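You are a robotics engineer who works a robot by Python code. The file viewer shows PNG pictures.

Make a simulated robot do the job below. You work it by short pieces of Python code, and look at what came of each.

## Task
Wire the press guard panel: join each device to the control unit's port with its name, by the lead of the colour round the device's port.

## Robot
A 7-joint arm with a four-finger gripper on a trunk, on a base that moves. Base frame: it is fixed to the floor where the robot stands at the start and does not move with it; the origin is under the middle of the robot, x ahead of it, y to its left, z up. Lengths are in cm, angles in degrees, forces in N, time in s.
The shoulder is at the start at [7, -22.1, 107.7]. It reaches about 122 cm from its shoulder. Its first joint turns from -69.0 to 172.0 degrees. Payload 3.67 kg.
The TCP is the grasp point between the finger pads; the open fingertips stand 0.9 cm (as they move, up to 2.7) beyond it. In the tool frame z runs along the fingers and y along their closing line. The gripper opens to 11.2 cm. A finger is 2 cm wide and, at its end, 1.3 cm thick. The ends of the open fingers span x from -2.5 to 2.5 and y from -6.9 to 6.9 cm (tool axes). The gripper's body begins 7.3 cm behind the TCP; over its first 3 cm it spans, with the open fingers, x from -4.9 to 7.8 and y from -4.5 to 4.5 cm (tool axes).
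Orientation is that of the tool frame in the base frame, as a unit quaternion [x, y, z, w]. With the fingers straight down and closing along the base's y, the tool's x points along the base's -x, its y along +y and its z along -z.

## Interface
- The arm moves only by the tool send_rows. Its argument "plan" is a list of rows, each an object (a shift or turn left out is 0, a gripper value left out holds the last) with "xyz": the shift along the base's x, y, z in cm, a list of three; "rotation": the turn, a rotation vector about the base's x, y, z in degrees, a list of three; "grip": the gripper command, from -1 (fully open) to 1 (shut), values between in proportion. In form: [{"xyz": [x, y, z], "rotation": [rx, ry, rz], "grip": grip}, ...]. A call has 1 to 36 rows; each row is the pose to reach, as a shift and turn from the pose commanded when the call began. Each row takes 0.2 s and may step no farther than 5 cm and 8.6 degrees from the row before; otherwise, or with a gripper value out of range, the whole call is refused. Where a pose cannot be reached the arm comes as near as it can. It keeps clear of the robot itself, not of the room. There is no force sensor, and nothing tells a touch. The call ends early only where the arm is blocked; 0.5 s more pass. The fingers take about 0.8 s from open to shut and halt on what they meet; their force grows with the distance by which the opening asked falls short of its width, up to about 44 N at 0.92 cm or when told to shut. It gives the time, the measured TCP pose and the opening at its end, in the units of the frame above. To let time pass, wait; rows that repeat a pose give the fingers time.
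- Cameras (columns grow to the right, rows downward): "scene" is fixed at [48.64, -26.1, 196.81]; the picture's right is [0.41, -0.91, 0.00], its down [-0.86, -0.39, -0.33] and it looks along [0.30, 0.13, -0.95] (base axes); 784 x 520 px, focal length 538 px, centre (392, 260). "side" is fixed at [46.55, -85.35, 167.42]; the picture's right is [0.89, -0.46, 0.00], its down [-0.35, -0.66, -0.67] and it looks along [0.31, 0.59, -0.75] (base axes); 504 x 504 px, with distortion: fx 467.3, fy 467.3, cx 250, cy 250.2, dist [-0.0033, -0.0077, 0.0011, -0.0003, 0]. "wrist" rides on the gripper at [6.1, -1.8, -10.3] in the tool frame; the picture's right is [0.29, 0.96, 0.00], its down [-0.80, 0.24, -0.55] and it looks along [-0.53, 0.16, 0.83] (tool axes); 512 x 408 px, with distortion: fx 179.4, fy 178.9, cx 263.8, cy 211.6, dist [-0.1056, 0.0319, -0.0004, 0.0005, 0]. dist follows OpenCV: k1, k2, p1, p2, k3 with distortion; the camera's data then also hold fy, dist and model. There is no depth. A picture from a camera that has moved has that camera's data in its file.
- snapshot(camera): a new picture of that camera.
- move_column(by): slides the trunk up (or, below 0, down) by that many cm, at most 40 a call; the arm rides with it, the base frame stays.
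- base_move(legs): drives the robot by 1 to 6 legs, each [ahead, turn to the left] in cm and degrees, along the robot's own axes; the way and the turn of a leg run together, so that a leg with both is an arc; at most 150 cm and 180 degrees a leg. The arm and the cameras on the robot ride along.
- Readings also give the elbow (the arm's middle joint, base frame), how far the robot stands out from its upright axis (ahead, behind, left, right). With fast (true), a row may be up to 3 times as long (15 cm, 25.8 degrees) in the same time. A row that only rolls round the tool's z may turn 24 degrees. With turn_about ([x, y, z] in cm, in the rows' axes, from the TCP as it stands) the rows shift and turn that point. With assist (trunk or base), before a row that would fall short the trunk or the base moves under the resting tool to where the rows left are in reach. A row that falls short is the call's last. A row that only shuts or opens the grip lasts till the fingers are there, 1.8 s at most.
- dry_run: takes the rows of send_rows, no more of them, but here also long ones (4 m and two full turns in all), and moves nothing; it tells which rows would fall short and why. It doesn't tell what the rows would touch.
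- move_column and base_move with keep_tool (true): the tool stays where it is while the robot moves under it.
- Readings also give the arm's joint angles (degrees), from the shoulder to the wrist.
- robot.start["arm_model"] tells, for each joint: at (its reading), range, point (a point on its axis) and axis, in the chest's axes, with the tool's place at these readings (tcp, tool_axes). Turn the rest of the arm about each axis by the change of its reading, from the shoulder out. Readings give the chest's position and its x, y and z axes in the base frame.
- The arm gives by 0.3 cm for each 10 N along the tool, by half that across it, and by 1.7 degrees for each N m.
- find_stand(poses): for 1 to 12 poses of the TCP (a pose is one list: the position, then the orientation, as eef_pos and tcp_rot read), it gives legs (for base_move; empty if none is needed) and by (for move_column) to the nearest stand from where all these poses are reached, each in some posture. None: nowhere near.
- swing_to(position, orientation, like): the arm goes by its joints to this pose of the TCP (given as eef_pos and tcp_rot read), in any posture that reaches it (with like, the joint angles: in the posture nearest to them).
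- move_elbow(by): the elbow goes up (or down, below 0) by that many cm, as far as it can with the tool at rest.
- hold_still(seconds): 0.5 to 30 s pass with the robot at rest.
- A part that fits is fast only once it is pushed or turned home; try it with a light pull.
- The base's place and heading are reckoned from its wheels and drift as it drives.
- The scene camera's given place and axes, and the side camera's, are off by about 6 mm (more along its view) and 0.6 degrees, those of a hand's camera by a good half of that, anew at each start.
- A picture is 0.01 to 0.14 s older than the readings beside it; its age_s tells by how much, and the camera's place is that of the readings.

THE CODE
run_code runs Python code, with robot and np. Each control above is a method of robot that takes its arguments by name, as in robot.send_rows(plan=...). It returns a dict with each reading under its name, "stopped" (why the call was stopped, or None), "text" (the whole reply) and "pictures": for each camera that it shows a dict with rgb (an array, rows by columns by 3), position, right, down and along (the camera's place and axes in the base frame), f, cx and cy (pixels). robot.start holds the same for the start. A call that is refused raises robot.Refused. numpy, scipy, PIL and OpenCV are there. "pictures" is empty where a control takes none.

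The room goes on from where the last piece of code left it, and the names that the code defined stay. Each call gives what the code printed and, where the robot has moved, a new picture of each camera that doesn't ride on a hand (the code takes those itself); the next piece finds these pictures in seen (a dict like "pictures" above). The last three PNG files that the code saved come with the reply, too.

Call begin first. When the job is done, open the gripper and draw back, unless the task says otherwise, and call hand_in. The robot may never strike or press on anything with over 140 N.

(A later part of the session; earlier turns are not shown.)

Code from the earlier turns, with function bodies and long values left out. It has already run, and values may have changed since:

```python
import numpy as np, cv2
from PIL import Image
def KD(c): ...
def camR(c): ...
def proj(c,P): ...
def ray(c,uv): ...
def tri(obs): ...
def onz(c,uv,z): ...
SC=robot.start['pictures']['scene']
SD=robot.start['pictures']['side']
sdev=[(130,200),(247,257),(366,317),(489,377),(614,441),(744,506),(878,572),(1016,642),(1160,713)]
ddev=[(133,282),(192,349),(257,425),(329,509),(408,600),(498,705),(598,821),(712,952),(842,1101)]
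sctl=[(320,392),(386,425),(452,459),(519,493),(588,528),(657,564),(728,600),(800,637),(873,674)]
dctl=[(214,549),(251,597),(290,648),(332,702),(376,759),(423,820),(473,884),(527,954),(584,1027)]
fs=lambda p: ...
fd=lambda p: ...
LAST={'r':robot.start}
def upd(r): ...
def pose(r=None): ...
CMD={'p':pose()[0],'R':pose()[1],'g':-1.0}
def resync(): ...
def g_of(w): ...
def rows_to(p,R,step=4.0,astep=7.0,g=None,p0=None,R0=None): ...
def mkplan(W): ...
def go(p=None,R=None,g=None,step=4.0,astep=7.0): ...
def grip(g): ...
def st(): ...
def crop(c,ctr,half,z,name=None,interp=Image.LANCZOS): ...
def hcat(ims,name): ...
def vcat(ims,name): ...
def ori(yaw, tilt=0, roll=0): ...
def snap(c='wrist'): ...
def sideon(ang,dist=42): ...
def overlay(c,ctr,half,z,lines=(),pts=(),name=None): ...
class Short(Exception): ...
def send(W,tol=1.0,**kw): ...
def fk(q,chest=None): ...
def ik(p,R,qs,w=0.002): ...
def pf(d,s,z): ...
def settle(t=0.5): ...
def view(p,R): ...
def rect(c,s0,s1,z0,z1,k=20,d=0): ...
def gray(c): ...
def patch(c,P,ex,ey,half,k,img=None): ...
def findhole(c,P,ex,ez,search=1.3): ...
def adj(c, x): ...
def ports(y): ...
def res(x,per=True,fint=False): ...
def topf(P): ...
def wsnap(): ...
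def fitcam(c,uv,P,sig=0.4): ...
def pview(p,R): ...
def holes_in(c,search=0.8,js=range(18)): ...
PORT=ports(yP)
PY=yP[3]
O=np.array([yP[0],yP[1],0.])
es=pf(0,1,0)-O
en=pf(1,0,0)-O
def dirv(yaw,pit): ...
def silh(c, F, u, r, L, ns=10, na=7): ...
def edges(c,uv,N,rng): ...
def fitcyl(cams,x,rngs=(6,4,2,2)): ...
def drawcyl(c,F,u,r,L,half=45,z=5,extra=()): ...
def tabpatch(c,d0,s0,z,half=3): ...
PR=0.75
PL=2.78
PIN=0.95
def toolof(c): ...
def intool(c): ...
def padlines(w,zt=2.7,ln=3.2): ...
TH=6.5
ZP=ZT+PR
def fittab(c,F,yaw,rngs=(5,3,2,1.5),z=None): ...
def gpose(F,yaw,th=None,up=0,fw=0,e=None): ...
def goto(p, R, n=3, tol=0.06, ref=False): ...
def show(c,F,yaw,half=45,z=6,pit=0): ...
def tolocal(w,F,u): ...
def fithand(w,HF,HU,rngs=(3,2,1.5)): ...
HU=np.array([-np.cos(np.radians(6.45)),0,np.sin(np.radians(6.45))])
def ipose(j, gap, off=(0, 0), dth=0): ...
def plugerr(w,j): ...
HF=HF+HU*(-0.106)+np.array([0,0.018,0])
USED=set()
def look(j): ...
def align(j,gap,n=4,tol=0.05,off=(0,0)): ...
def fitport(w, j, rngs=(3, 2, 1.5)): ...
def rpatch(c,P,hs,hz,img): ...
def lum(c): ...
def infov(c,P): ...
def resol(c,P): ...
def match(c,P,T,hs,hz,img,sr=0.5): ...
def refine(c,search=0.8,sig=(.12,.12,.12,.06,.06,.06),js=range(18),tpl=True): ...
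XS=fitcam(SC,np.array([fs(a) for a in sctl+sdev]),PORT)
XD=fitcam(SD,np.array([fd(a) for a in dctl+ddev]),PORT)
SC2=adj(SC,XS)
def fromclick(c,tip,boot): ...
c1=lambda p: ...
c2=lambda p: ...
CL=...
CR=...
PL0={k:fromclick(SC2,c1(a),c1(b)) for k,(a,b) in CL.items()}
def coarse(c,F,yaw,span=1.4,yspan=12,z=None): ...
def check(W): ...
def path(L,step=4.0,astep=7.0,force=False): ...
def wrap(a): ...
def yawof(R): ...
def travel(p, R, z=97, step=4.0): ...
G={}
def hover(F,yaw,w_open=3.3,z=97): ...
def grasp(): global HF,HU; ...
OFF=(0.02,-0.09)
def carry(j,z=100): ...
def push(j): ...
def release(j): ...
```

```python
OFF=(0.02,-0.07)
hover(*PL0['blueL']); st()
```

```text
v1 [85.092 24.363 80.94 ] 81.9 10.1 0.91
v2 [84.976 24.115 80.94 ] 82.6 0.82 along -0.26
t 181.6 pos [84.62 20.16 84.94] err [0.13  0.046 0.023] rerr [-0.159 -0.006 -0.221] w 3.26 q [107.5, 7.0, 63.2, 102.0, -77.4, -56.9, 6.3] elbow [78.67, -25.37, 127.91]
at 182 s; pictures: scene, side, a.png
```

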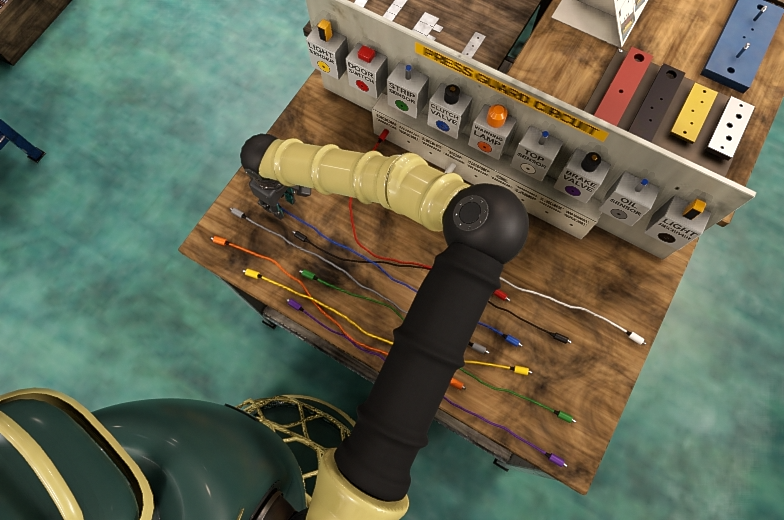

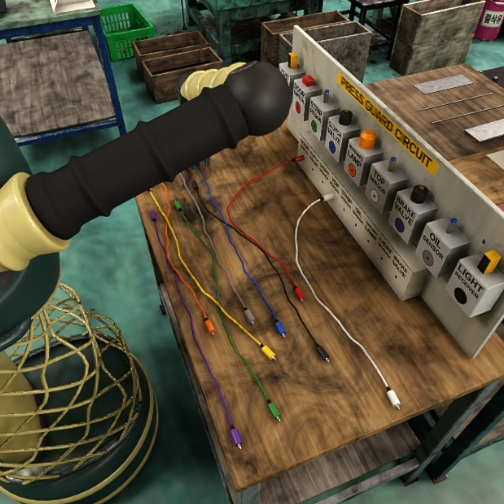

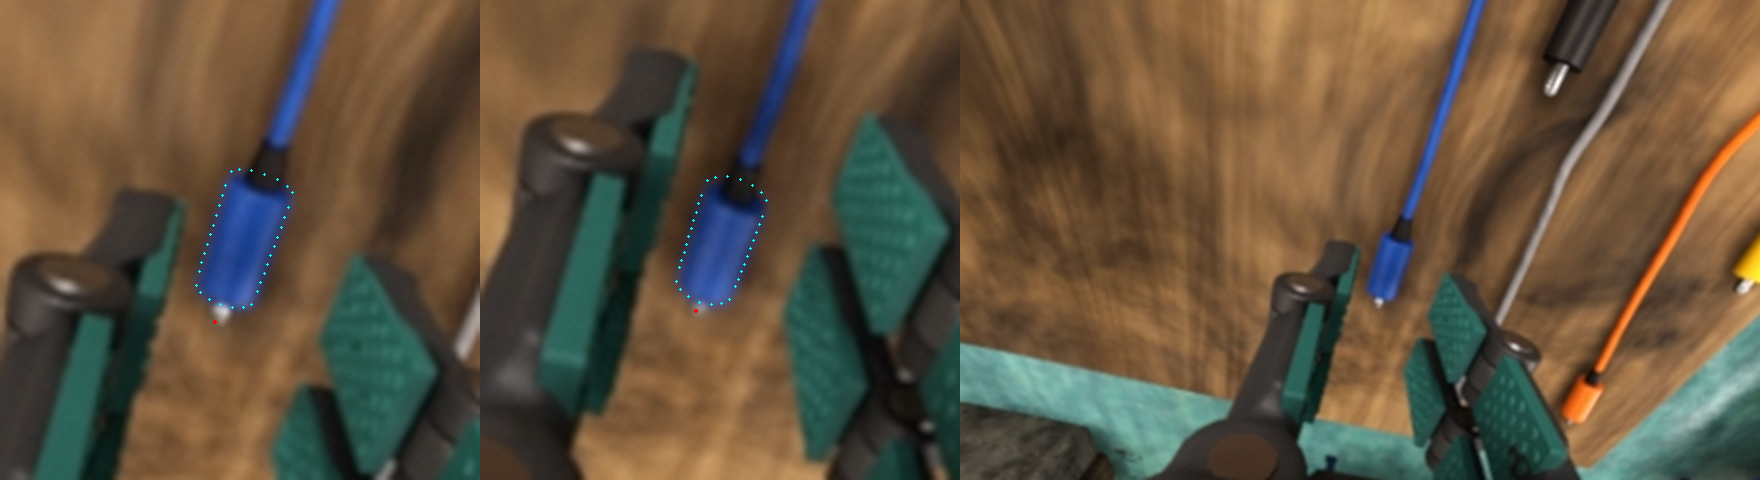

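```python
def do(j,z=100):
    grasp(); fh=carry(j,z)
    if np.abs(fh[0]).max()>0.15: print('slipped?'); return
    if push(j): release(j)
    st()
do(1)
```

```text
down dz 0.2 reading 82.97 dyaw 1.0 0.79
before [-3.981 -0.072  2.403] 6.14
width 1.53 shut (array([ 0.039, -0.033]), 0.1650535695308376) lifted (array([ 0.029, -0.029]), 0.13579476401526847)
HF [-4.01  -0.009  2.406]
align 2 (2, 4) [-0.055  0.024  0.087] [-0.093  0.017]
align 1 (2, 4) [-0.01  -0.023 -0.   ] [-0.104 -0.01 ]
in hand (array([-0.038, -0.047]), 0.10279345954741798)
 adv 0.25 tip [ 0.122 -0.002  0.008] [-0.14 -0.03] slip [-0.03 -0.04] (2, 4) 1.53
 adv 0.6 tip [0.311 0.007 0.037] [ 0.05 -0.27] slip [-0.03 -0.06] (2, 5) 1.53
 adv 0.95 tip [0.542 0.01  0.009] [-0.17 -0.41] slip [-0.02 -0.07] (2, 5) 1.53
 adv 1.25 tip [0.886 0.007 0.005] [-0.14 -0.21] slip [-0.   -0.07] (2, 5) 1.53
 adv 1.5 tip [ 0.951  0.006 -0.001] [-0.1  -0.41] slip [-0.   -0.07] (2, 5) 1.53
 pull tip [0.945 0.006 0.01 ] [-0.06  0.33]
gap (0.034, 0.41)
gap (0.066, 0.28)
t 201.0 pos [100.71   0.55  92.55] err [ 0.028  0.053 -0.065] rerr [ 0.004 -0.057 -0.189] w 3.18 q [119.1, 17.0, 50.4, 94.7, -67.6, -58.8, 69.8] elbow [73.86, -34.58, 136.05]
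at 201 s; pictures: scene, side, b.png, c.png
```

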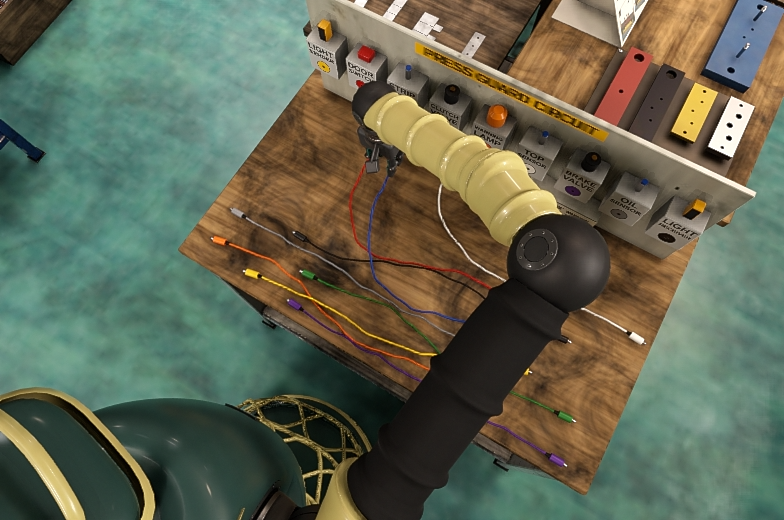

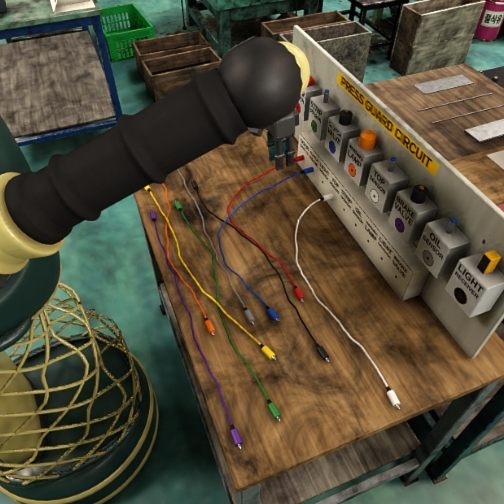

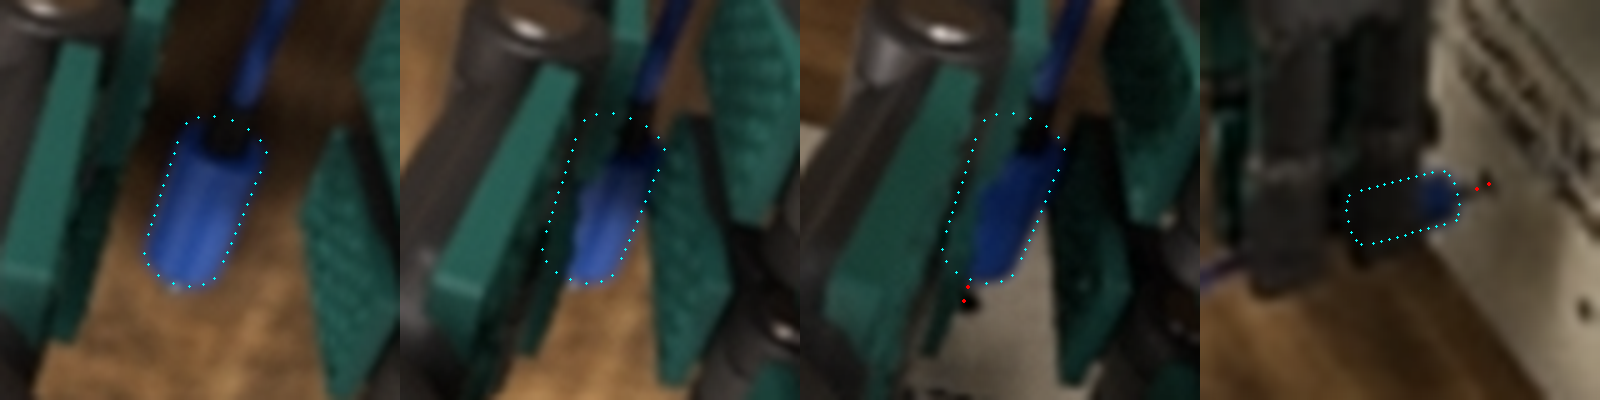

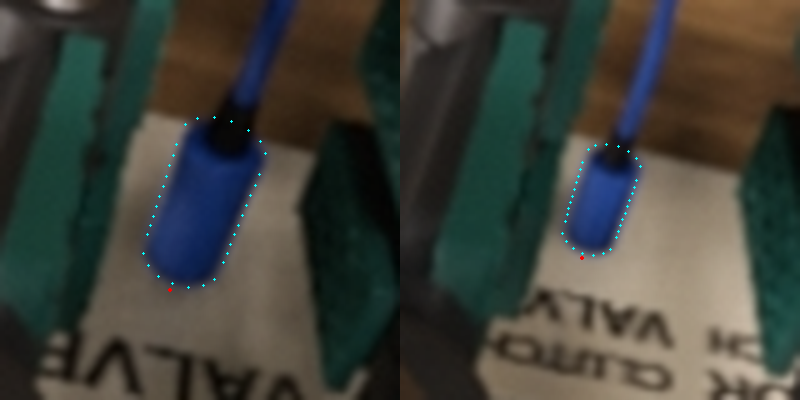

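```python
hover(*PL0['yellowL']); st()
```

```text
v1 [67.397 20.031 80.94 ] 95.2 10.3 0.88
v2 [67.448 20.325 80.94 ] 96.0 0.79 along 0.29
t 208.2 pos [67.83 15.67 84.81] err [ 0.047 -0.087 -0.107] rerr [-0.081 -0.212 -0.052] w 3.27 q [112.1, 8.6, 62.3, 124.3, -85.8, -52.4, 14.5] elbow [77.61, -26.54, 131.63]
at 208 s; pictures: scene, side, a.png
```

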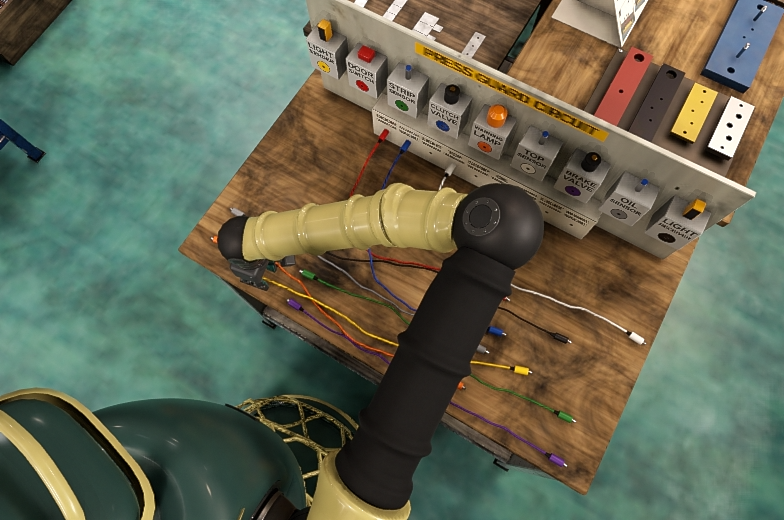

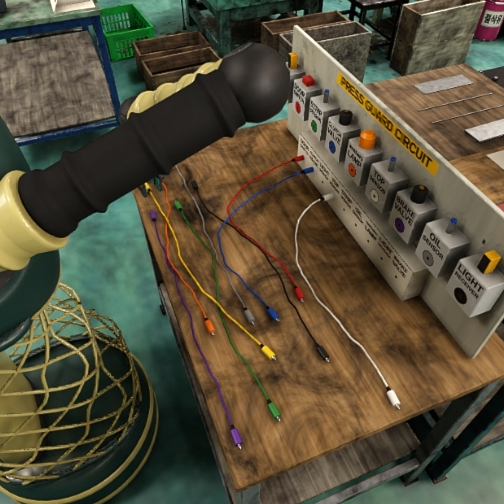

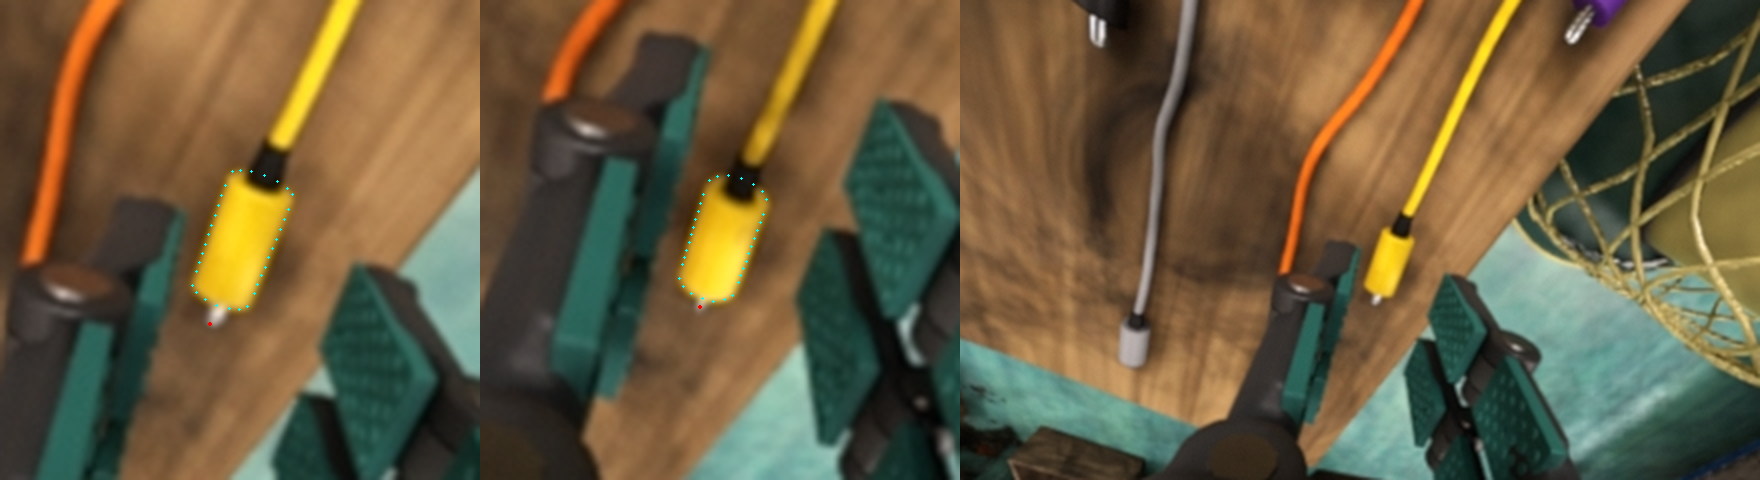

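```python
do(2,102)
```

```text
down dz 0.02 reading 82.98 dyaw 0.4 0.85
before [-3.978  0.013  2.454] 6.59
width 1.53 shut (array([0.134, 0.003]), 0.06349895225764628) lifted (array([ 0.136, -0.006]), 0.09101660477510858)
HF [-4.113  0.014  2.469]
align 2 (2, 4) [ 0.051 -0.042  0.022] [-0.1  -0.06]
align 1 (2, 5) [-0.005 -0.007 -0.009] [-0.184 -0.03 ]
in hand (array([-0.035, -0.072]), 0.1336040495045992)
 adv 0.25 tip [ 0.22  -0.005 -0.052] [-0.23 -0.25] slip [ 0.05 -0.05] (2, 4) 1.53
 adv 0.6 tip [ 0.411 -0.005 -0.068] [-0.21 -0.35] slip [0.01 0.02] (2, 4) 1.53
 adv 0.95 tip [ 0.569  0.003 -0.058] [-0.24 -0.61] slip [0.01 0.04] (2, 4) 1.53
 adv 1.25 tip [ 0.92   0.029 -0.015] [-0.18 -0.66] slip [-0.07  0.04] (2, 4) 1.53
 adv 1.5 tip [ 0.993  0.001 -0.038] [-0.3 -0.8] slip [-0.09  0.04] (2, 4) 1.53
 adv 1.7 tip [ 1.011 -0.008 -0.073] [-0.38 -1.13] slip [-0.09  0.04] (2, 5) 1.53
 pull tip [ 0.942  0.015 -0.037] [-0.13  0.18]
gap (0.036, 0.27)
gap (0.194, 0.29)
t 227.7 pos [100.13  -5.5   92.82] err [ 0.146 -0.088  0.016] rerr [ 0.035  0.046 -0.188] w 3.15 q [121.3, 22.2, 47.5, 98.6, -68.7, -57.4, 67.7] elbow [71.85, -39.17, 137.45]
at 228 s; pictures: scene, side, b.png, c.png
```

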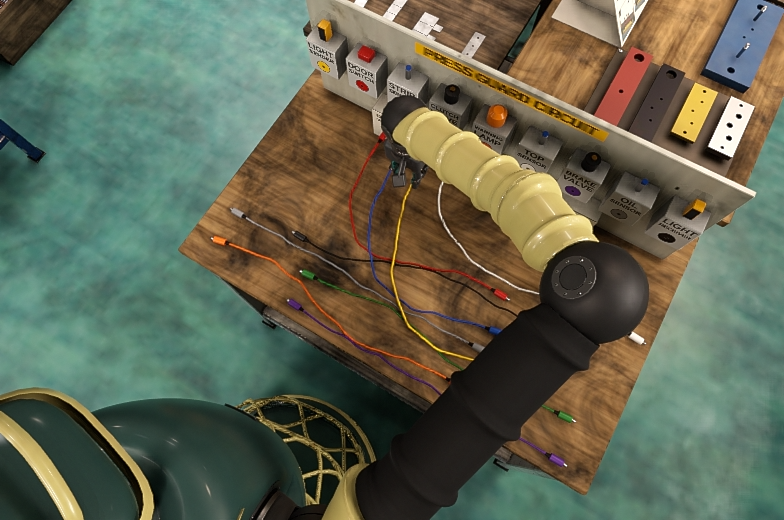

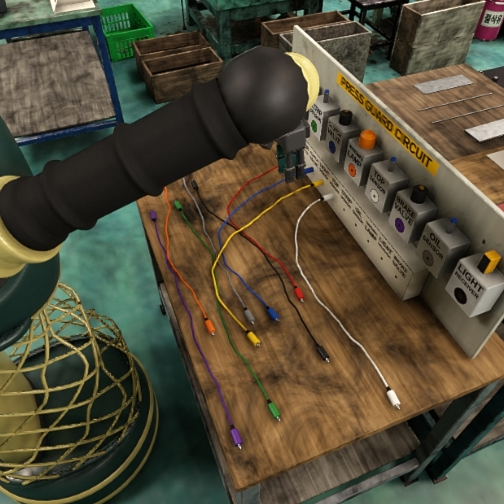

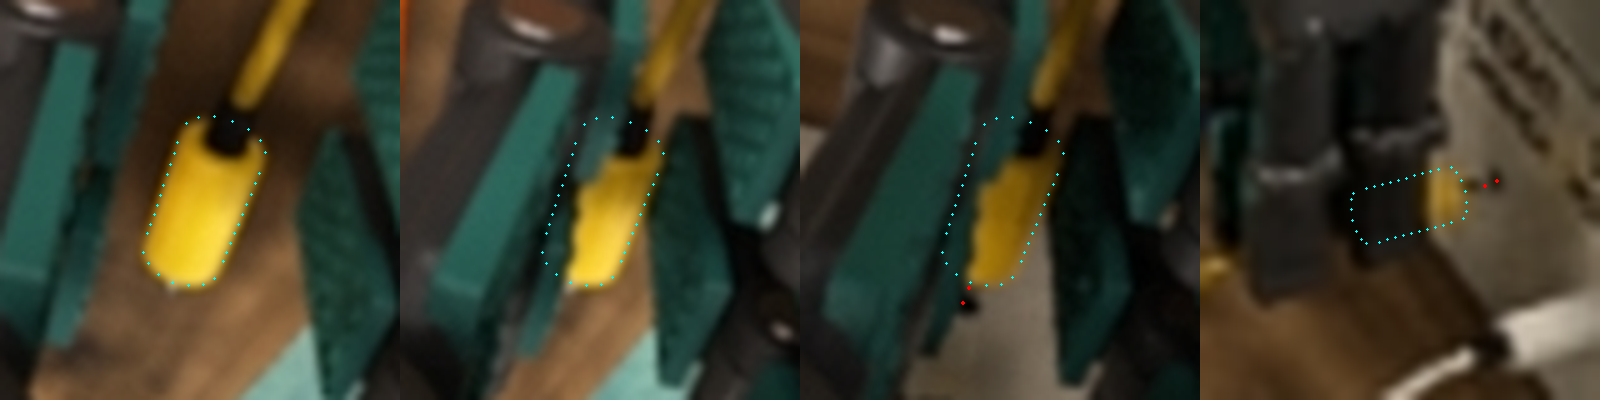

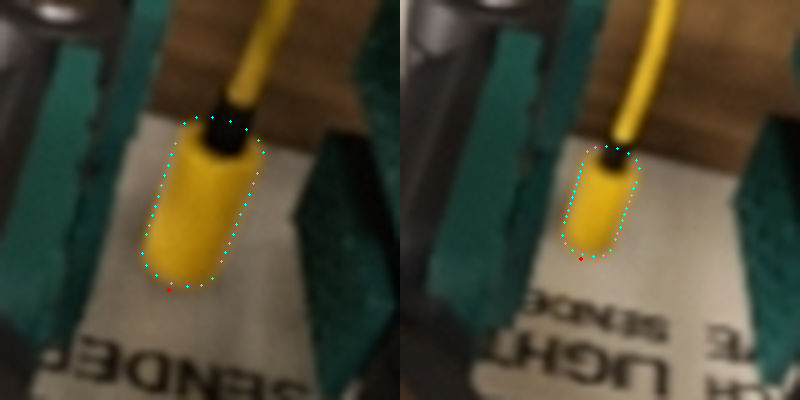

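```python
KT=15
def topview(c,name='m.png',s0=54,s1=-54,d0=2,d1=-52):
    S,D=np.meshgrid(s0-np.arange((s0-s1)*KT)/KT,d0-np.arange((d0-d1)*KT)/KT)
    P=O+D.reshape(-1,1)*en+S.reshape(-1,1)*es+[0,0,ZP]
    uv=proj(c,P).astype(np.float32)
    im=Image.fromarray(cv2.remap(c['rgb'],uv[:,0].reshape(S.shape),uv[:,1].reshape(S.shape),cv2.INTER_CUBIC))
    if name: im.save(name)
    return im
def frommap(tip,boot):
    f=lambda q:pf(2-q[1]/KT,54-q[0]/KT,ZP); a,b=f(tip),f(boot); u=(a-b)/np.linalg.norm(a-b)
    F=(a+b)/2+u*1.41; y=np.degrees(np.arctan2(u[1],u[0])); print('plug at',topf(F).round(1),'yaw to panel',round(wrap(y-PY))); return F,y
def survey():
    travel(pf(-38,-62,104),ori(PY-40,TH),104)
    G['sc']=adj(snap('scene'),XS); topview(G['sc']); st()
survey()
```

```text
t 233.6 pos [ 64.22 -75.34 104.2 ] err [-0.01   0.627  0.2  ] rerr [0.084 0.104 0.002] w 3.15 q [138.6, 108.6, 70.2, 113.0, -99.6, -116.2, 49.3] elbow [20.58, -72.27, 103.22]
at 234 s; pictures: scene, side, m.png
```

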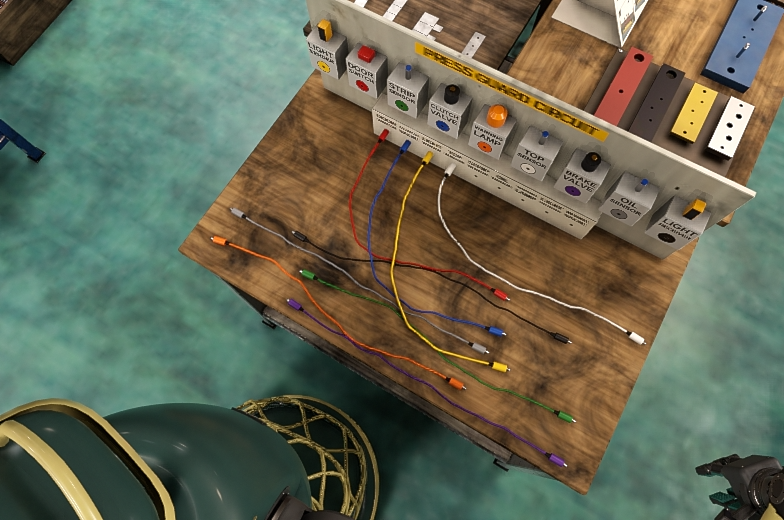

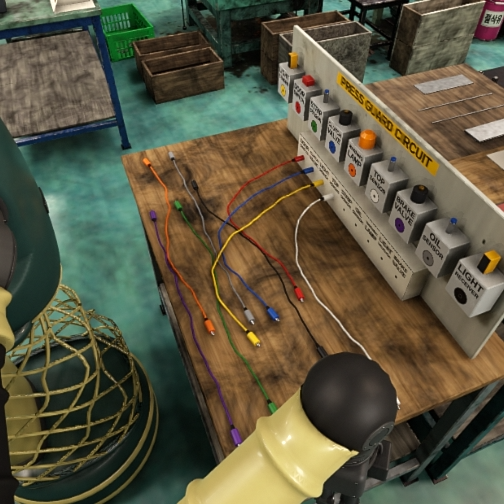

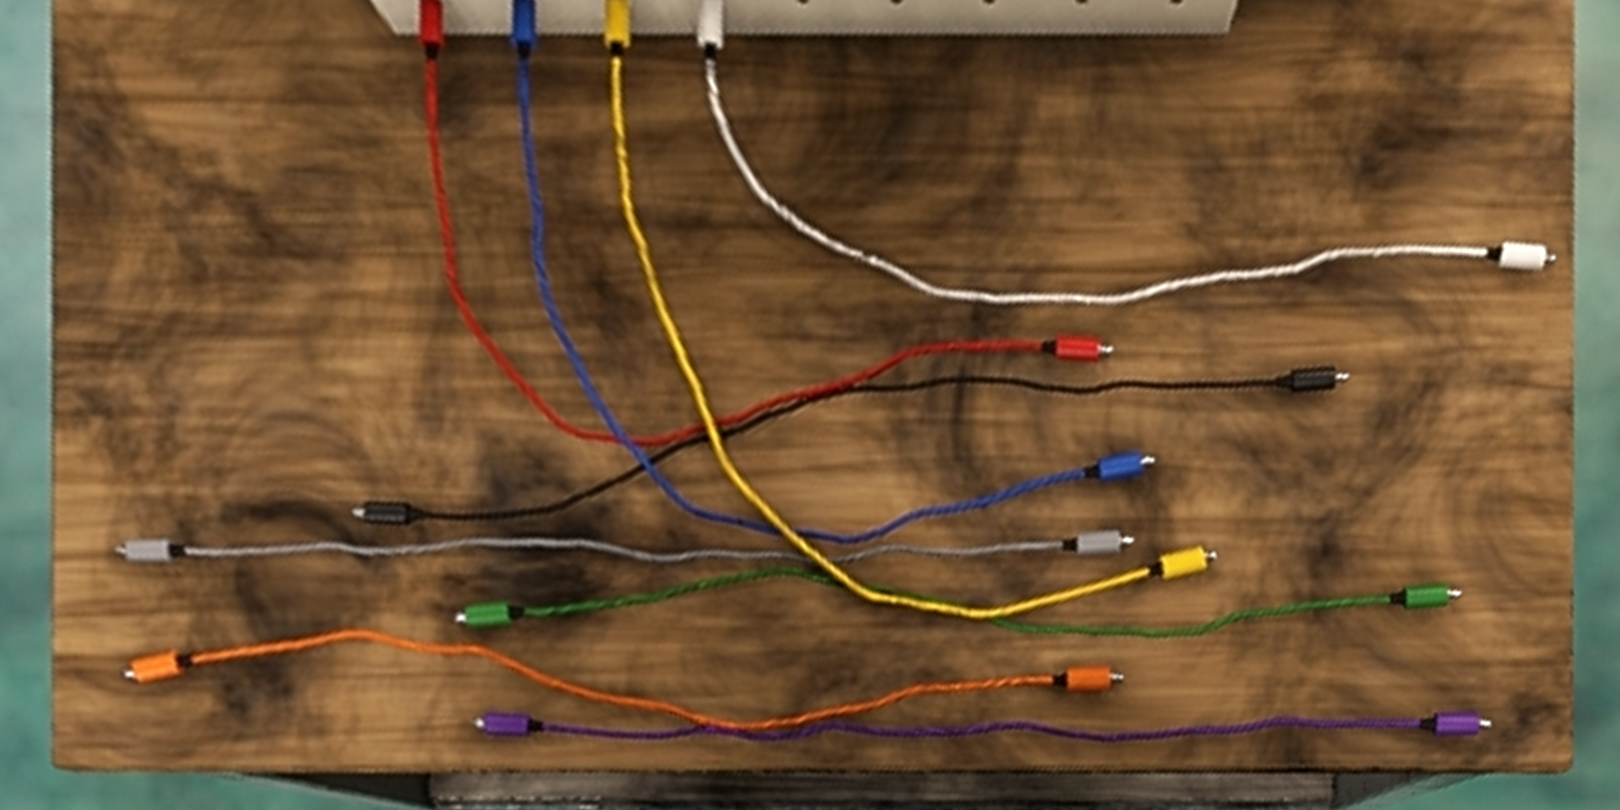

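```python
r=upd(robot.move_elbow(by=40)); resync(); st()
hover(*frommap((1217,555),(1150,570)),z=100); st()
```

```text
t 239.4 pos [ 64.15 -75.5  104.14] err [0. 0. 0.] rerr [0. 0. 0.] w 3.15 q [98.7, 108.2, 96.4, 112.8, -92.3, -100.6, 49.9] elbow [15.8, -72.55, 114.55]
plug at [-35.2 -26.3  80.9] yaw to panel -77
v1 [ 71.216 -40.869  80.94 ] -82.5 9.0 0.91
v2 [ 71.164 -40.904  80.94 ] -82.4 0.82 along 0.03
t 246.6 pos [ 70.89 -36.99  84.92] err [ 0.233 -0.376  0.003] rerr [0.069 0.189 0.064] w 3.29 q [87.9, 78.9, 79.5, 135.9, -103.4, -86.6, 140.6] elbow [41.93, -72.8, 114.64]
at 247 s; pictures: scene, side, a.png
```

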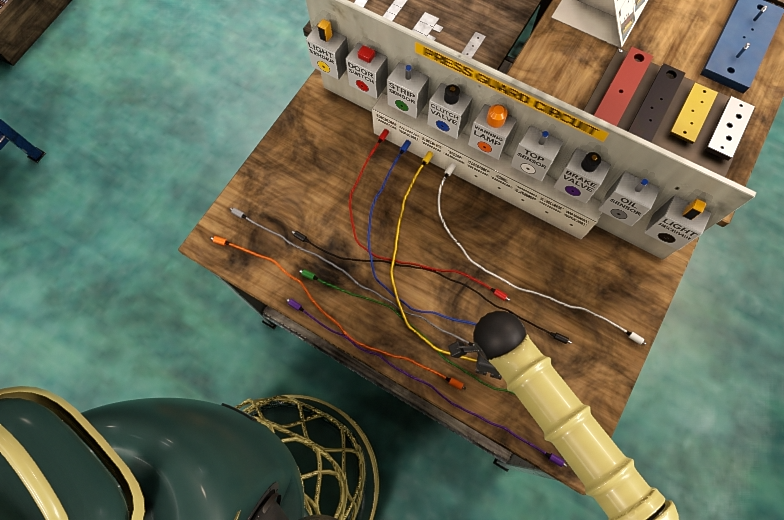

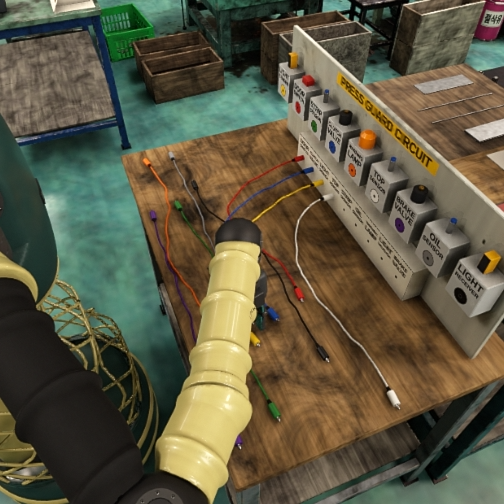

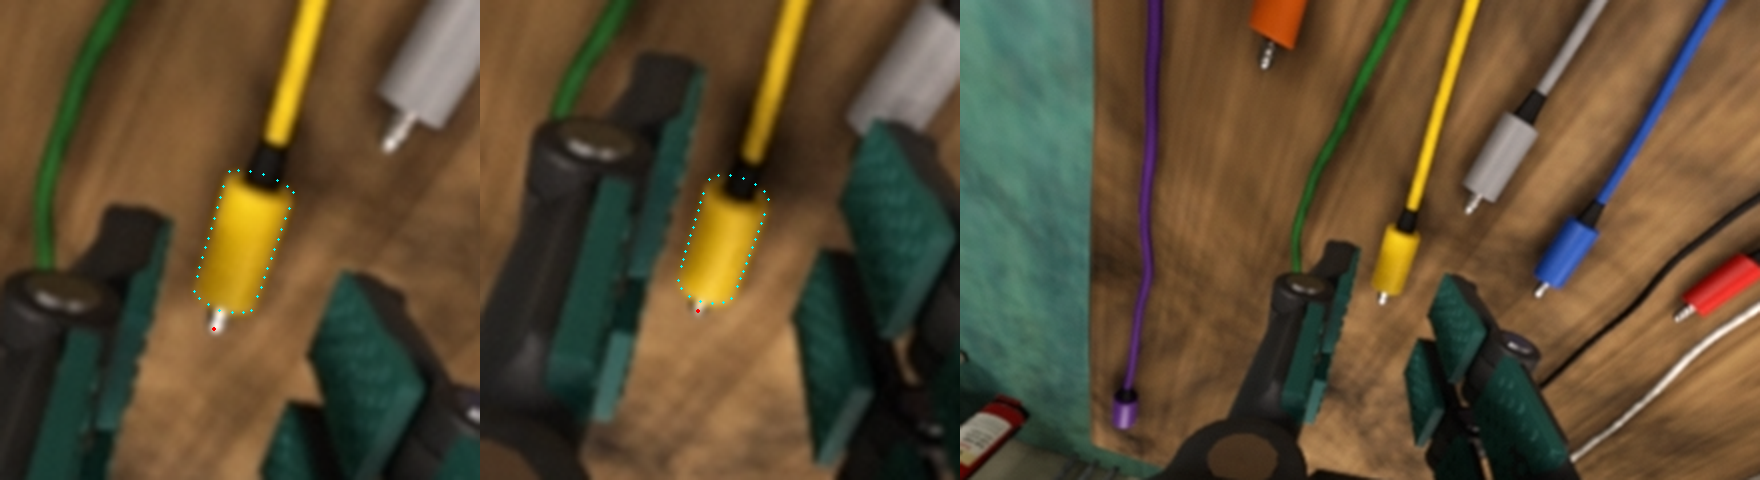

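```python
def shift_plug(dF,dyaw=0,fw=3.6,wo=2.8):
    F,yaw,w=G['F'],G['yaw'],G['w']; pm,Rm=toolof(w); cor=CMD['p']-pm
    p,R=gpose(F,yaw,th=0,up=0.1,fw=fw)
    go(p+cor+[0,0,2],R,g=g_of(wo)); go(p+cor,R,step=0.7); grip(g_of(1.1)); print('width',LAST['r']['grip_width'])
    F2=F+dF; p2,R2=gpose(F2,yaw+dyaw,th=0,up=0.15,fw=fw)
    go(CMD['p']+[0,0,2.5],step=1.5); go(p2+cor+[0,0,2.5],R2,step=1.5); go(p2+cor,R2,step=1)
    grip(g_of(wo)); go(CMD['p']+[0,0,4],step=2)
    return F2,yaw+dyaw
F,y=shift_plug(-es*5+en*0.3,-5)
hover(F,y,z=86); st()
```

```text
width 1.5
v1 [ 70.703 -45.954  80.94 ] -88.5 10.3 0.79
v2 [ 70.806 -45.861  80.94 ] -88.3 0.79 along -0.09
t 257.9 pos [ 70.81 -42.25  84.75] err [ 0.218 -0.586 -0.167] rerr [ 0.095  0.003 -0.029] w 3.3 q [91.8, 84.3, 76.4, 133.7, -102.4, -86.2, 138.9] elbow [37.41, -73.62, 114.73]
at 258 s; pictures: scene, side, a.png
```

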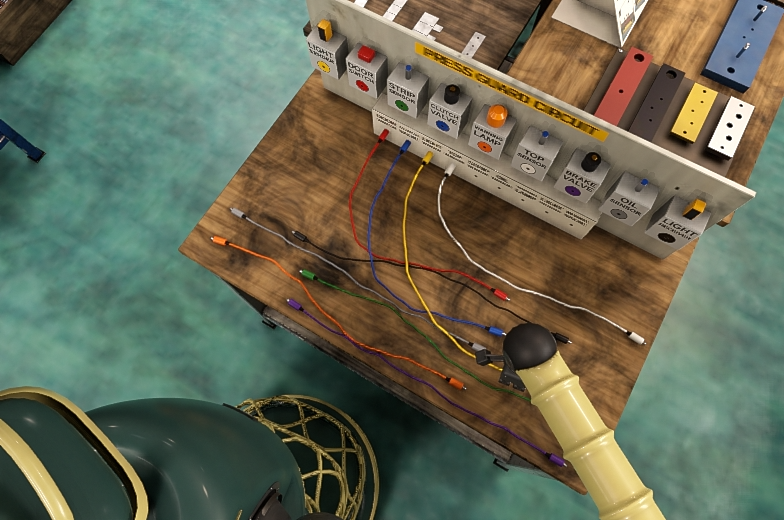

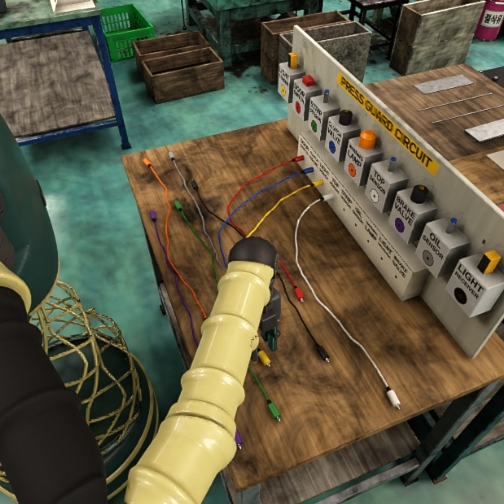

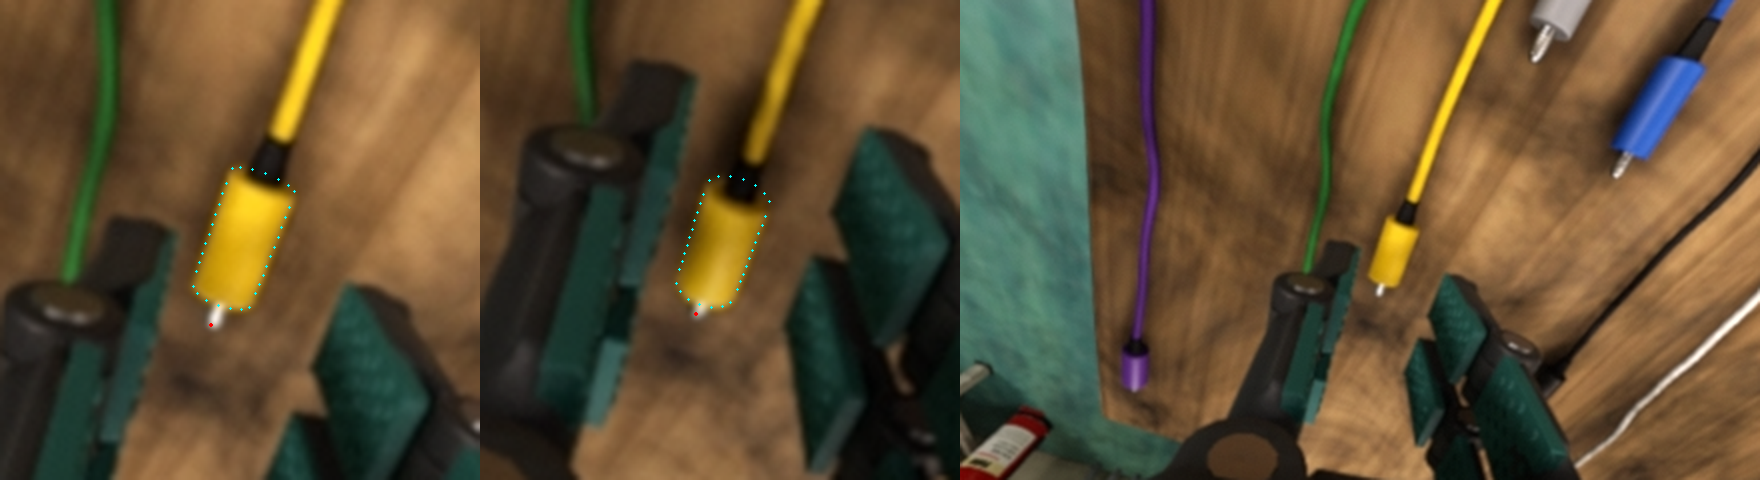

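```python
CMD['p']=CMD['p']+[0.15,-0.45,0]
def carry(j,z=100,via=None):
    p,R=ipose(j,7,OFF)
    if via is None: travel(p,R,z,step=3)
    else:
        L=[(CMD['p']+[0,0,5],CMD['R'])]+[(pf(d,s_,zz),ori(PY+y,TH)) for d,s_,zz,y in via]+[(p,R)]
        path(L,step=2.5,astep=5)
    p,R=ipose(j,3,OFF); go(p,R,step=2)
    w=align(j,1.7,2,0.08,OFF); w=align(j,1.3,4,0.05,OFF)
    fh=fithand(w,HF,HU); print('in hand',fh)
    pt,Rt=toolof(w);Fw=pt+Rt.apply(HF);uw=Rt.apply(HU); a=adj(snap('side'),XD)
    hcat(G['ims'][:1]+G['ims'][2:]+[drawcyl(w,Fw,uw,PR,PL,40,5,[Fw+uw*PIN,PORT[j]]),drawcyl(a,Fw,uw,PR,PL,20,10,[Fw+uw*PIN,PORT[j]])],'b.png')
    G['wl']=w
    return fh
grip(g_of(2.7)); grasp()
carry(9,via=[(-30,-14,104,-65),(-26,6,116,-30),(-20,28,114,0),(-14,39,106,0)]); st()
crop(G['wl'],(256,150),(256,150),2,'w.png')
```

```text
down dz 0.05 reading 82.98 dyaw -0.3 0.76
before [-3.943 -0.151  2.432] 6.43
width 1.54 shut (array([ 0.063, -0.01 ]), 0.1454609661048734) lifted (array([ 0.085, -0.015]), 0.16310737699114225)
HF [-4.027  0.005  2.441]
align 2 (2, 6) [ 0.025 -0.016 -0.071] [-0.026 -0.029]
align 2 (2, 6) [ 0.001 -0.025 -0.019] [-0.047 -0.018]
in hand (array([-0.075,  0.01 ]), 0.6794441995549891)
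t 279.5 pos [107.73  21.94  99.51] err [-0.067  0.042 -0.256] rerr [-0.091  0.12  -0.081] w 1.54 q [97.2, 0.4, 84.9, 64.2, -87.4, -86.5, 69.8] elbow [80.63, -18.82, 122.06]
at 280 s; pictures: scene, side, b.png, w.png
```

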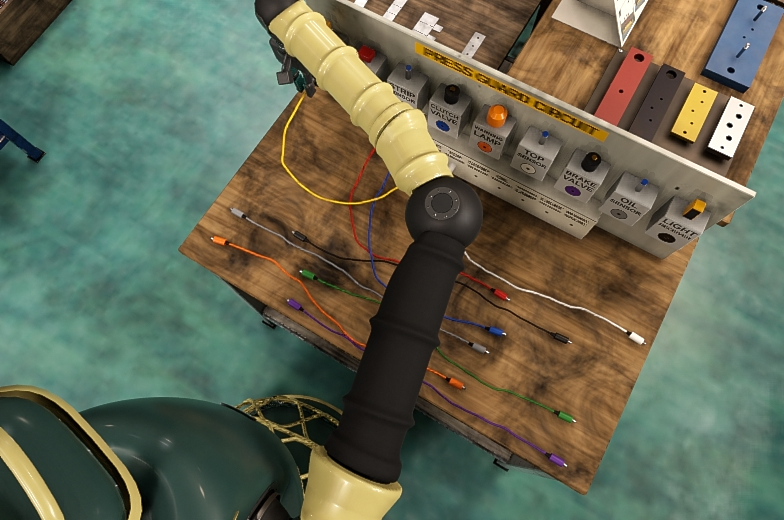

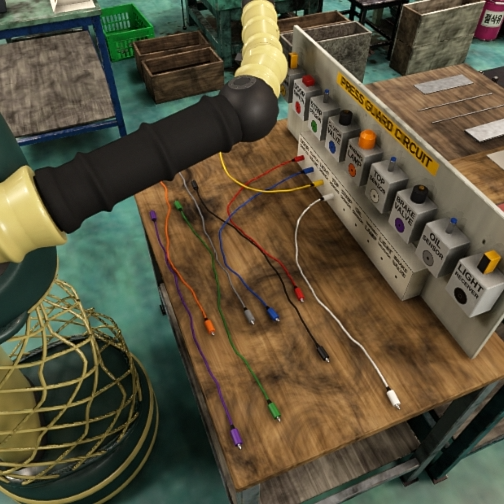

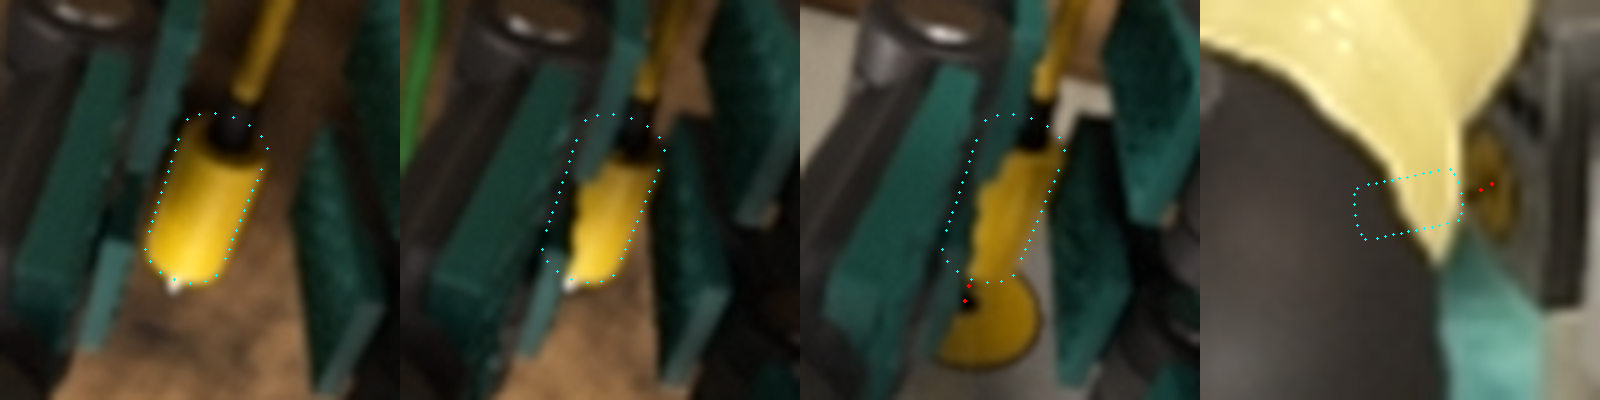

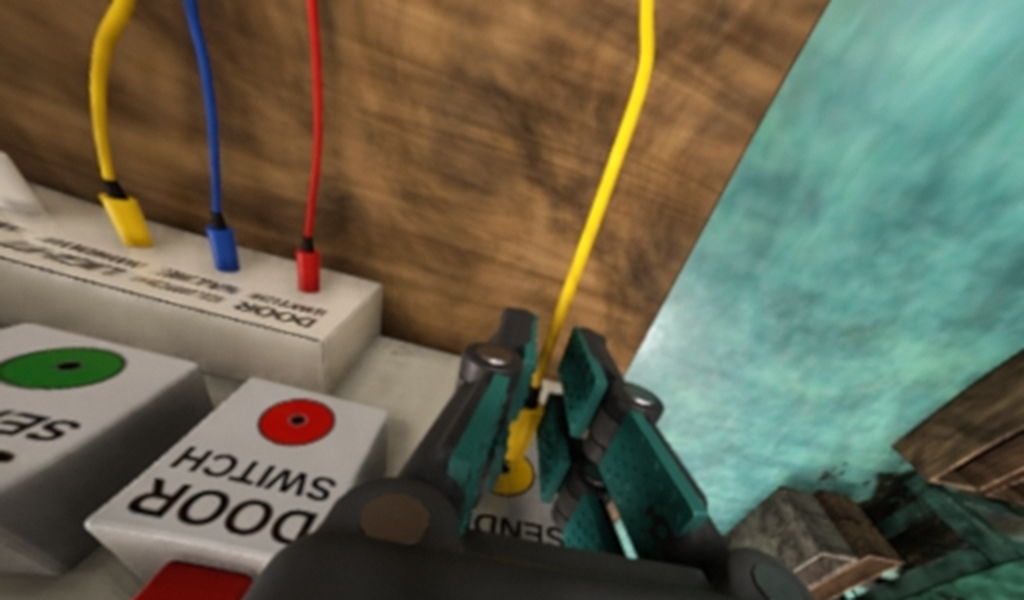

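```python
if push(9): release(9)
st()
```

```text
adv 0.25 tip [ 0.232  0.003 -0.019] [-0.25 -0.19] slip [-0.06 -0.  ] (2, 6) 1.54
 adv 0.6 tip [ 0.447 -0.002 -0.021] [-0.2 -0.3] slip [-0.08  0.01] (2, 6) 1.54
 adv 0.95 tip [ 0.595  0.001 -0.022] [-0.25 -0.47] slip [-0.07  0.01] (2, 6) 1.54
 adv 1.25 tip [0.881 0.026 0.009] [-0.16 -0.43] slip [-0.11  0.01] (2, 6) 1.54
 adv 1.5 tip [1.012 0.022 0.001] [-0.14 -0.6 ] slip [-0.14  0.01] (2, 6) 1.54
 adv 1.7 tip [ 1.028  0.022 -0.012] [-0.21 -0.99] slip [-0.13  0.01] (2, 6) 1.54
 pull tip [1.018 0.021 0.009] [0.12 0.2 ]
gap (0.023, 0.22)
gap (-0.265, 0.2)
t 286.6 pos [103.3   22.57 105.42] err [ 0.098  0.16  -0.346] rerr [-0.117 -0.222  0.034] w 3.16 q [101.5, 2.1, 86.5, 71.1, -84.5, -89.3, 74.9] elbow [79.94, -20.88, 125.9]
at 287 s; pictures: scene, side, c.png
```

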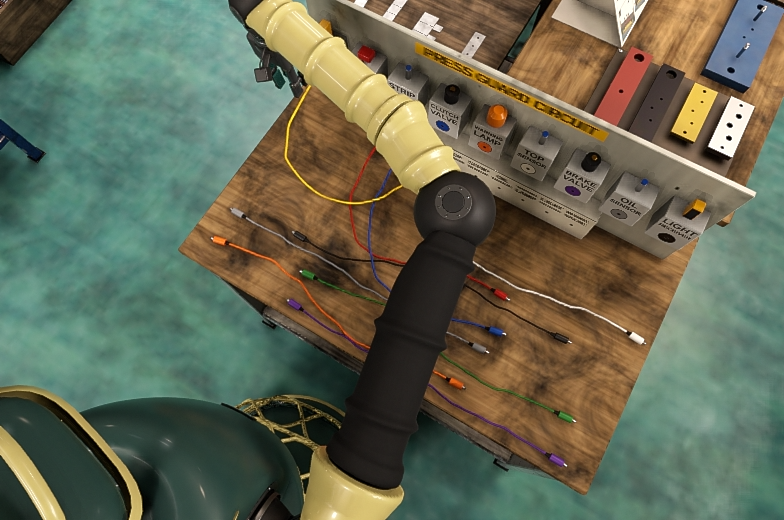

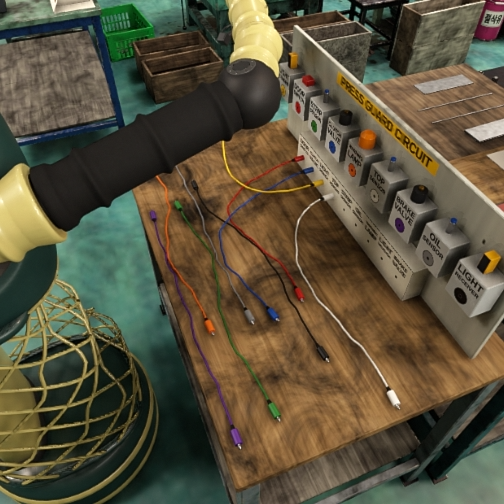

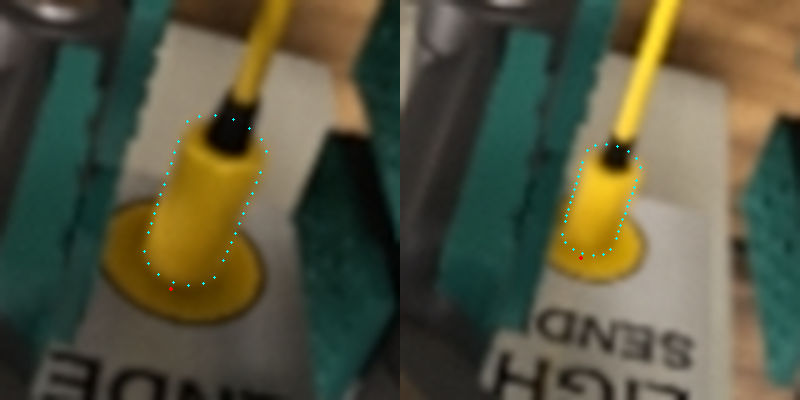

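```python
go(CMD['p']-en*8+[0,0,3])
hover(*frommap((1154,460),(1087,472)),z=106); st()
```

```text
plug at [-28.8 -22.1  80.9] yaw to panel -80
v1 [ 77.911 -37.254  80.94 ] -85.6 9.6 0.88
v2 [ 77.908 -37.283  80.94 ] -85.6 0.82 along 0.03
t 294.4 pos [ 77.46 -33.09  84.62] err [-0.124 -0.115 -0.297] rerr [ 0.007  0.082 -0.06 ] w 3.29 q [94.9, 68.7, 72.1, 128.4, -100.6, -83.8, 146.3] elbow [50.48, -69.33, 116.69]
at 294 s; pictures: scene, side, a.png
```

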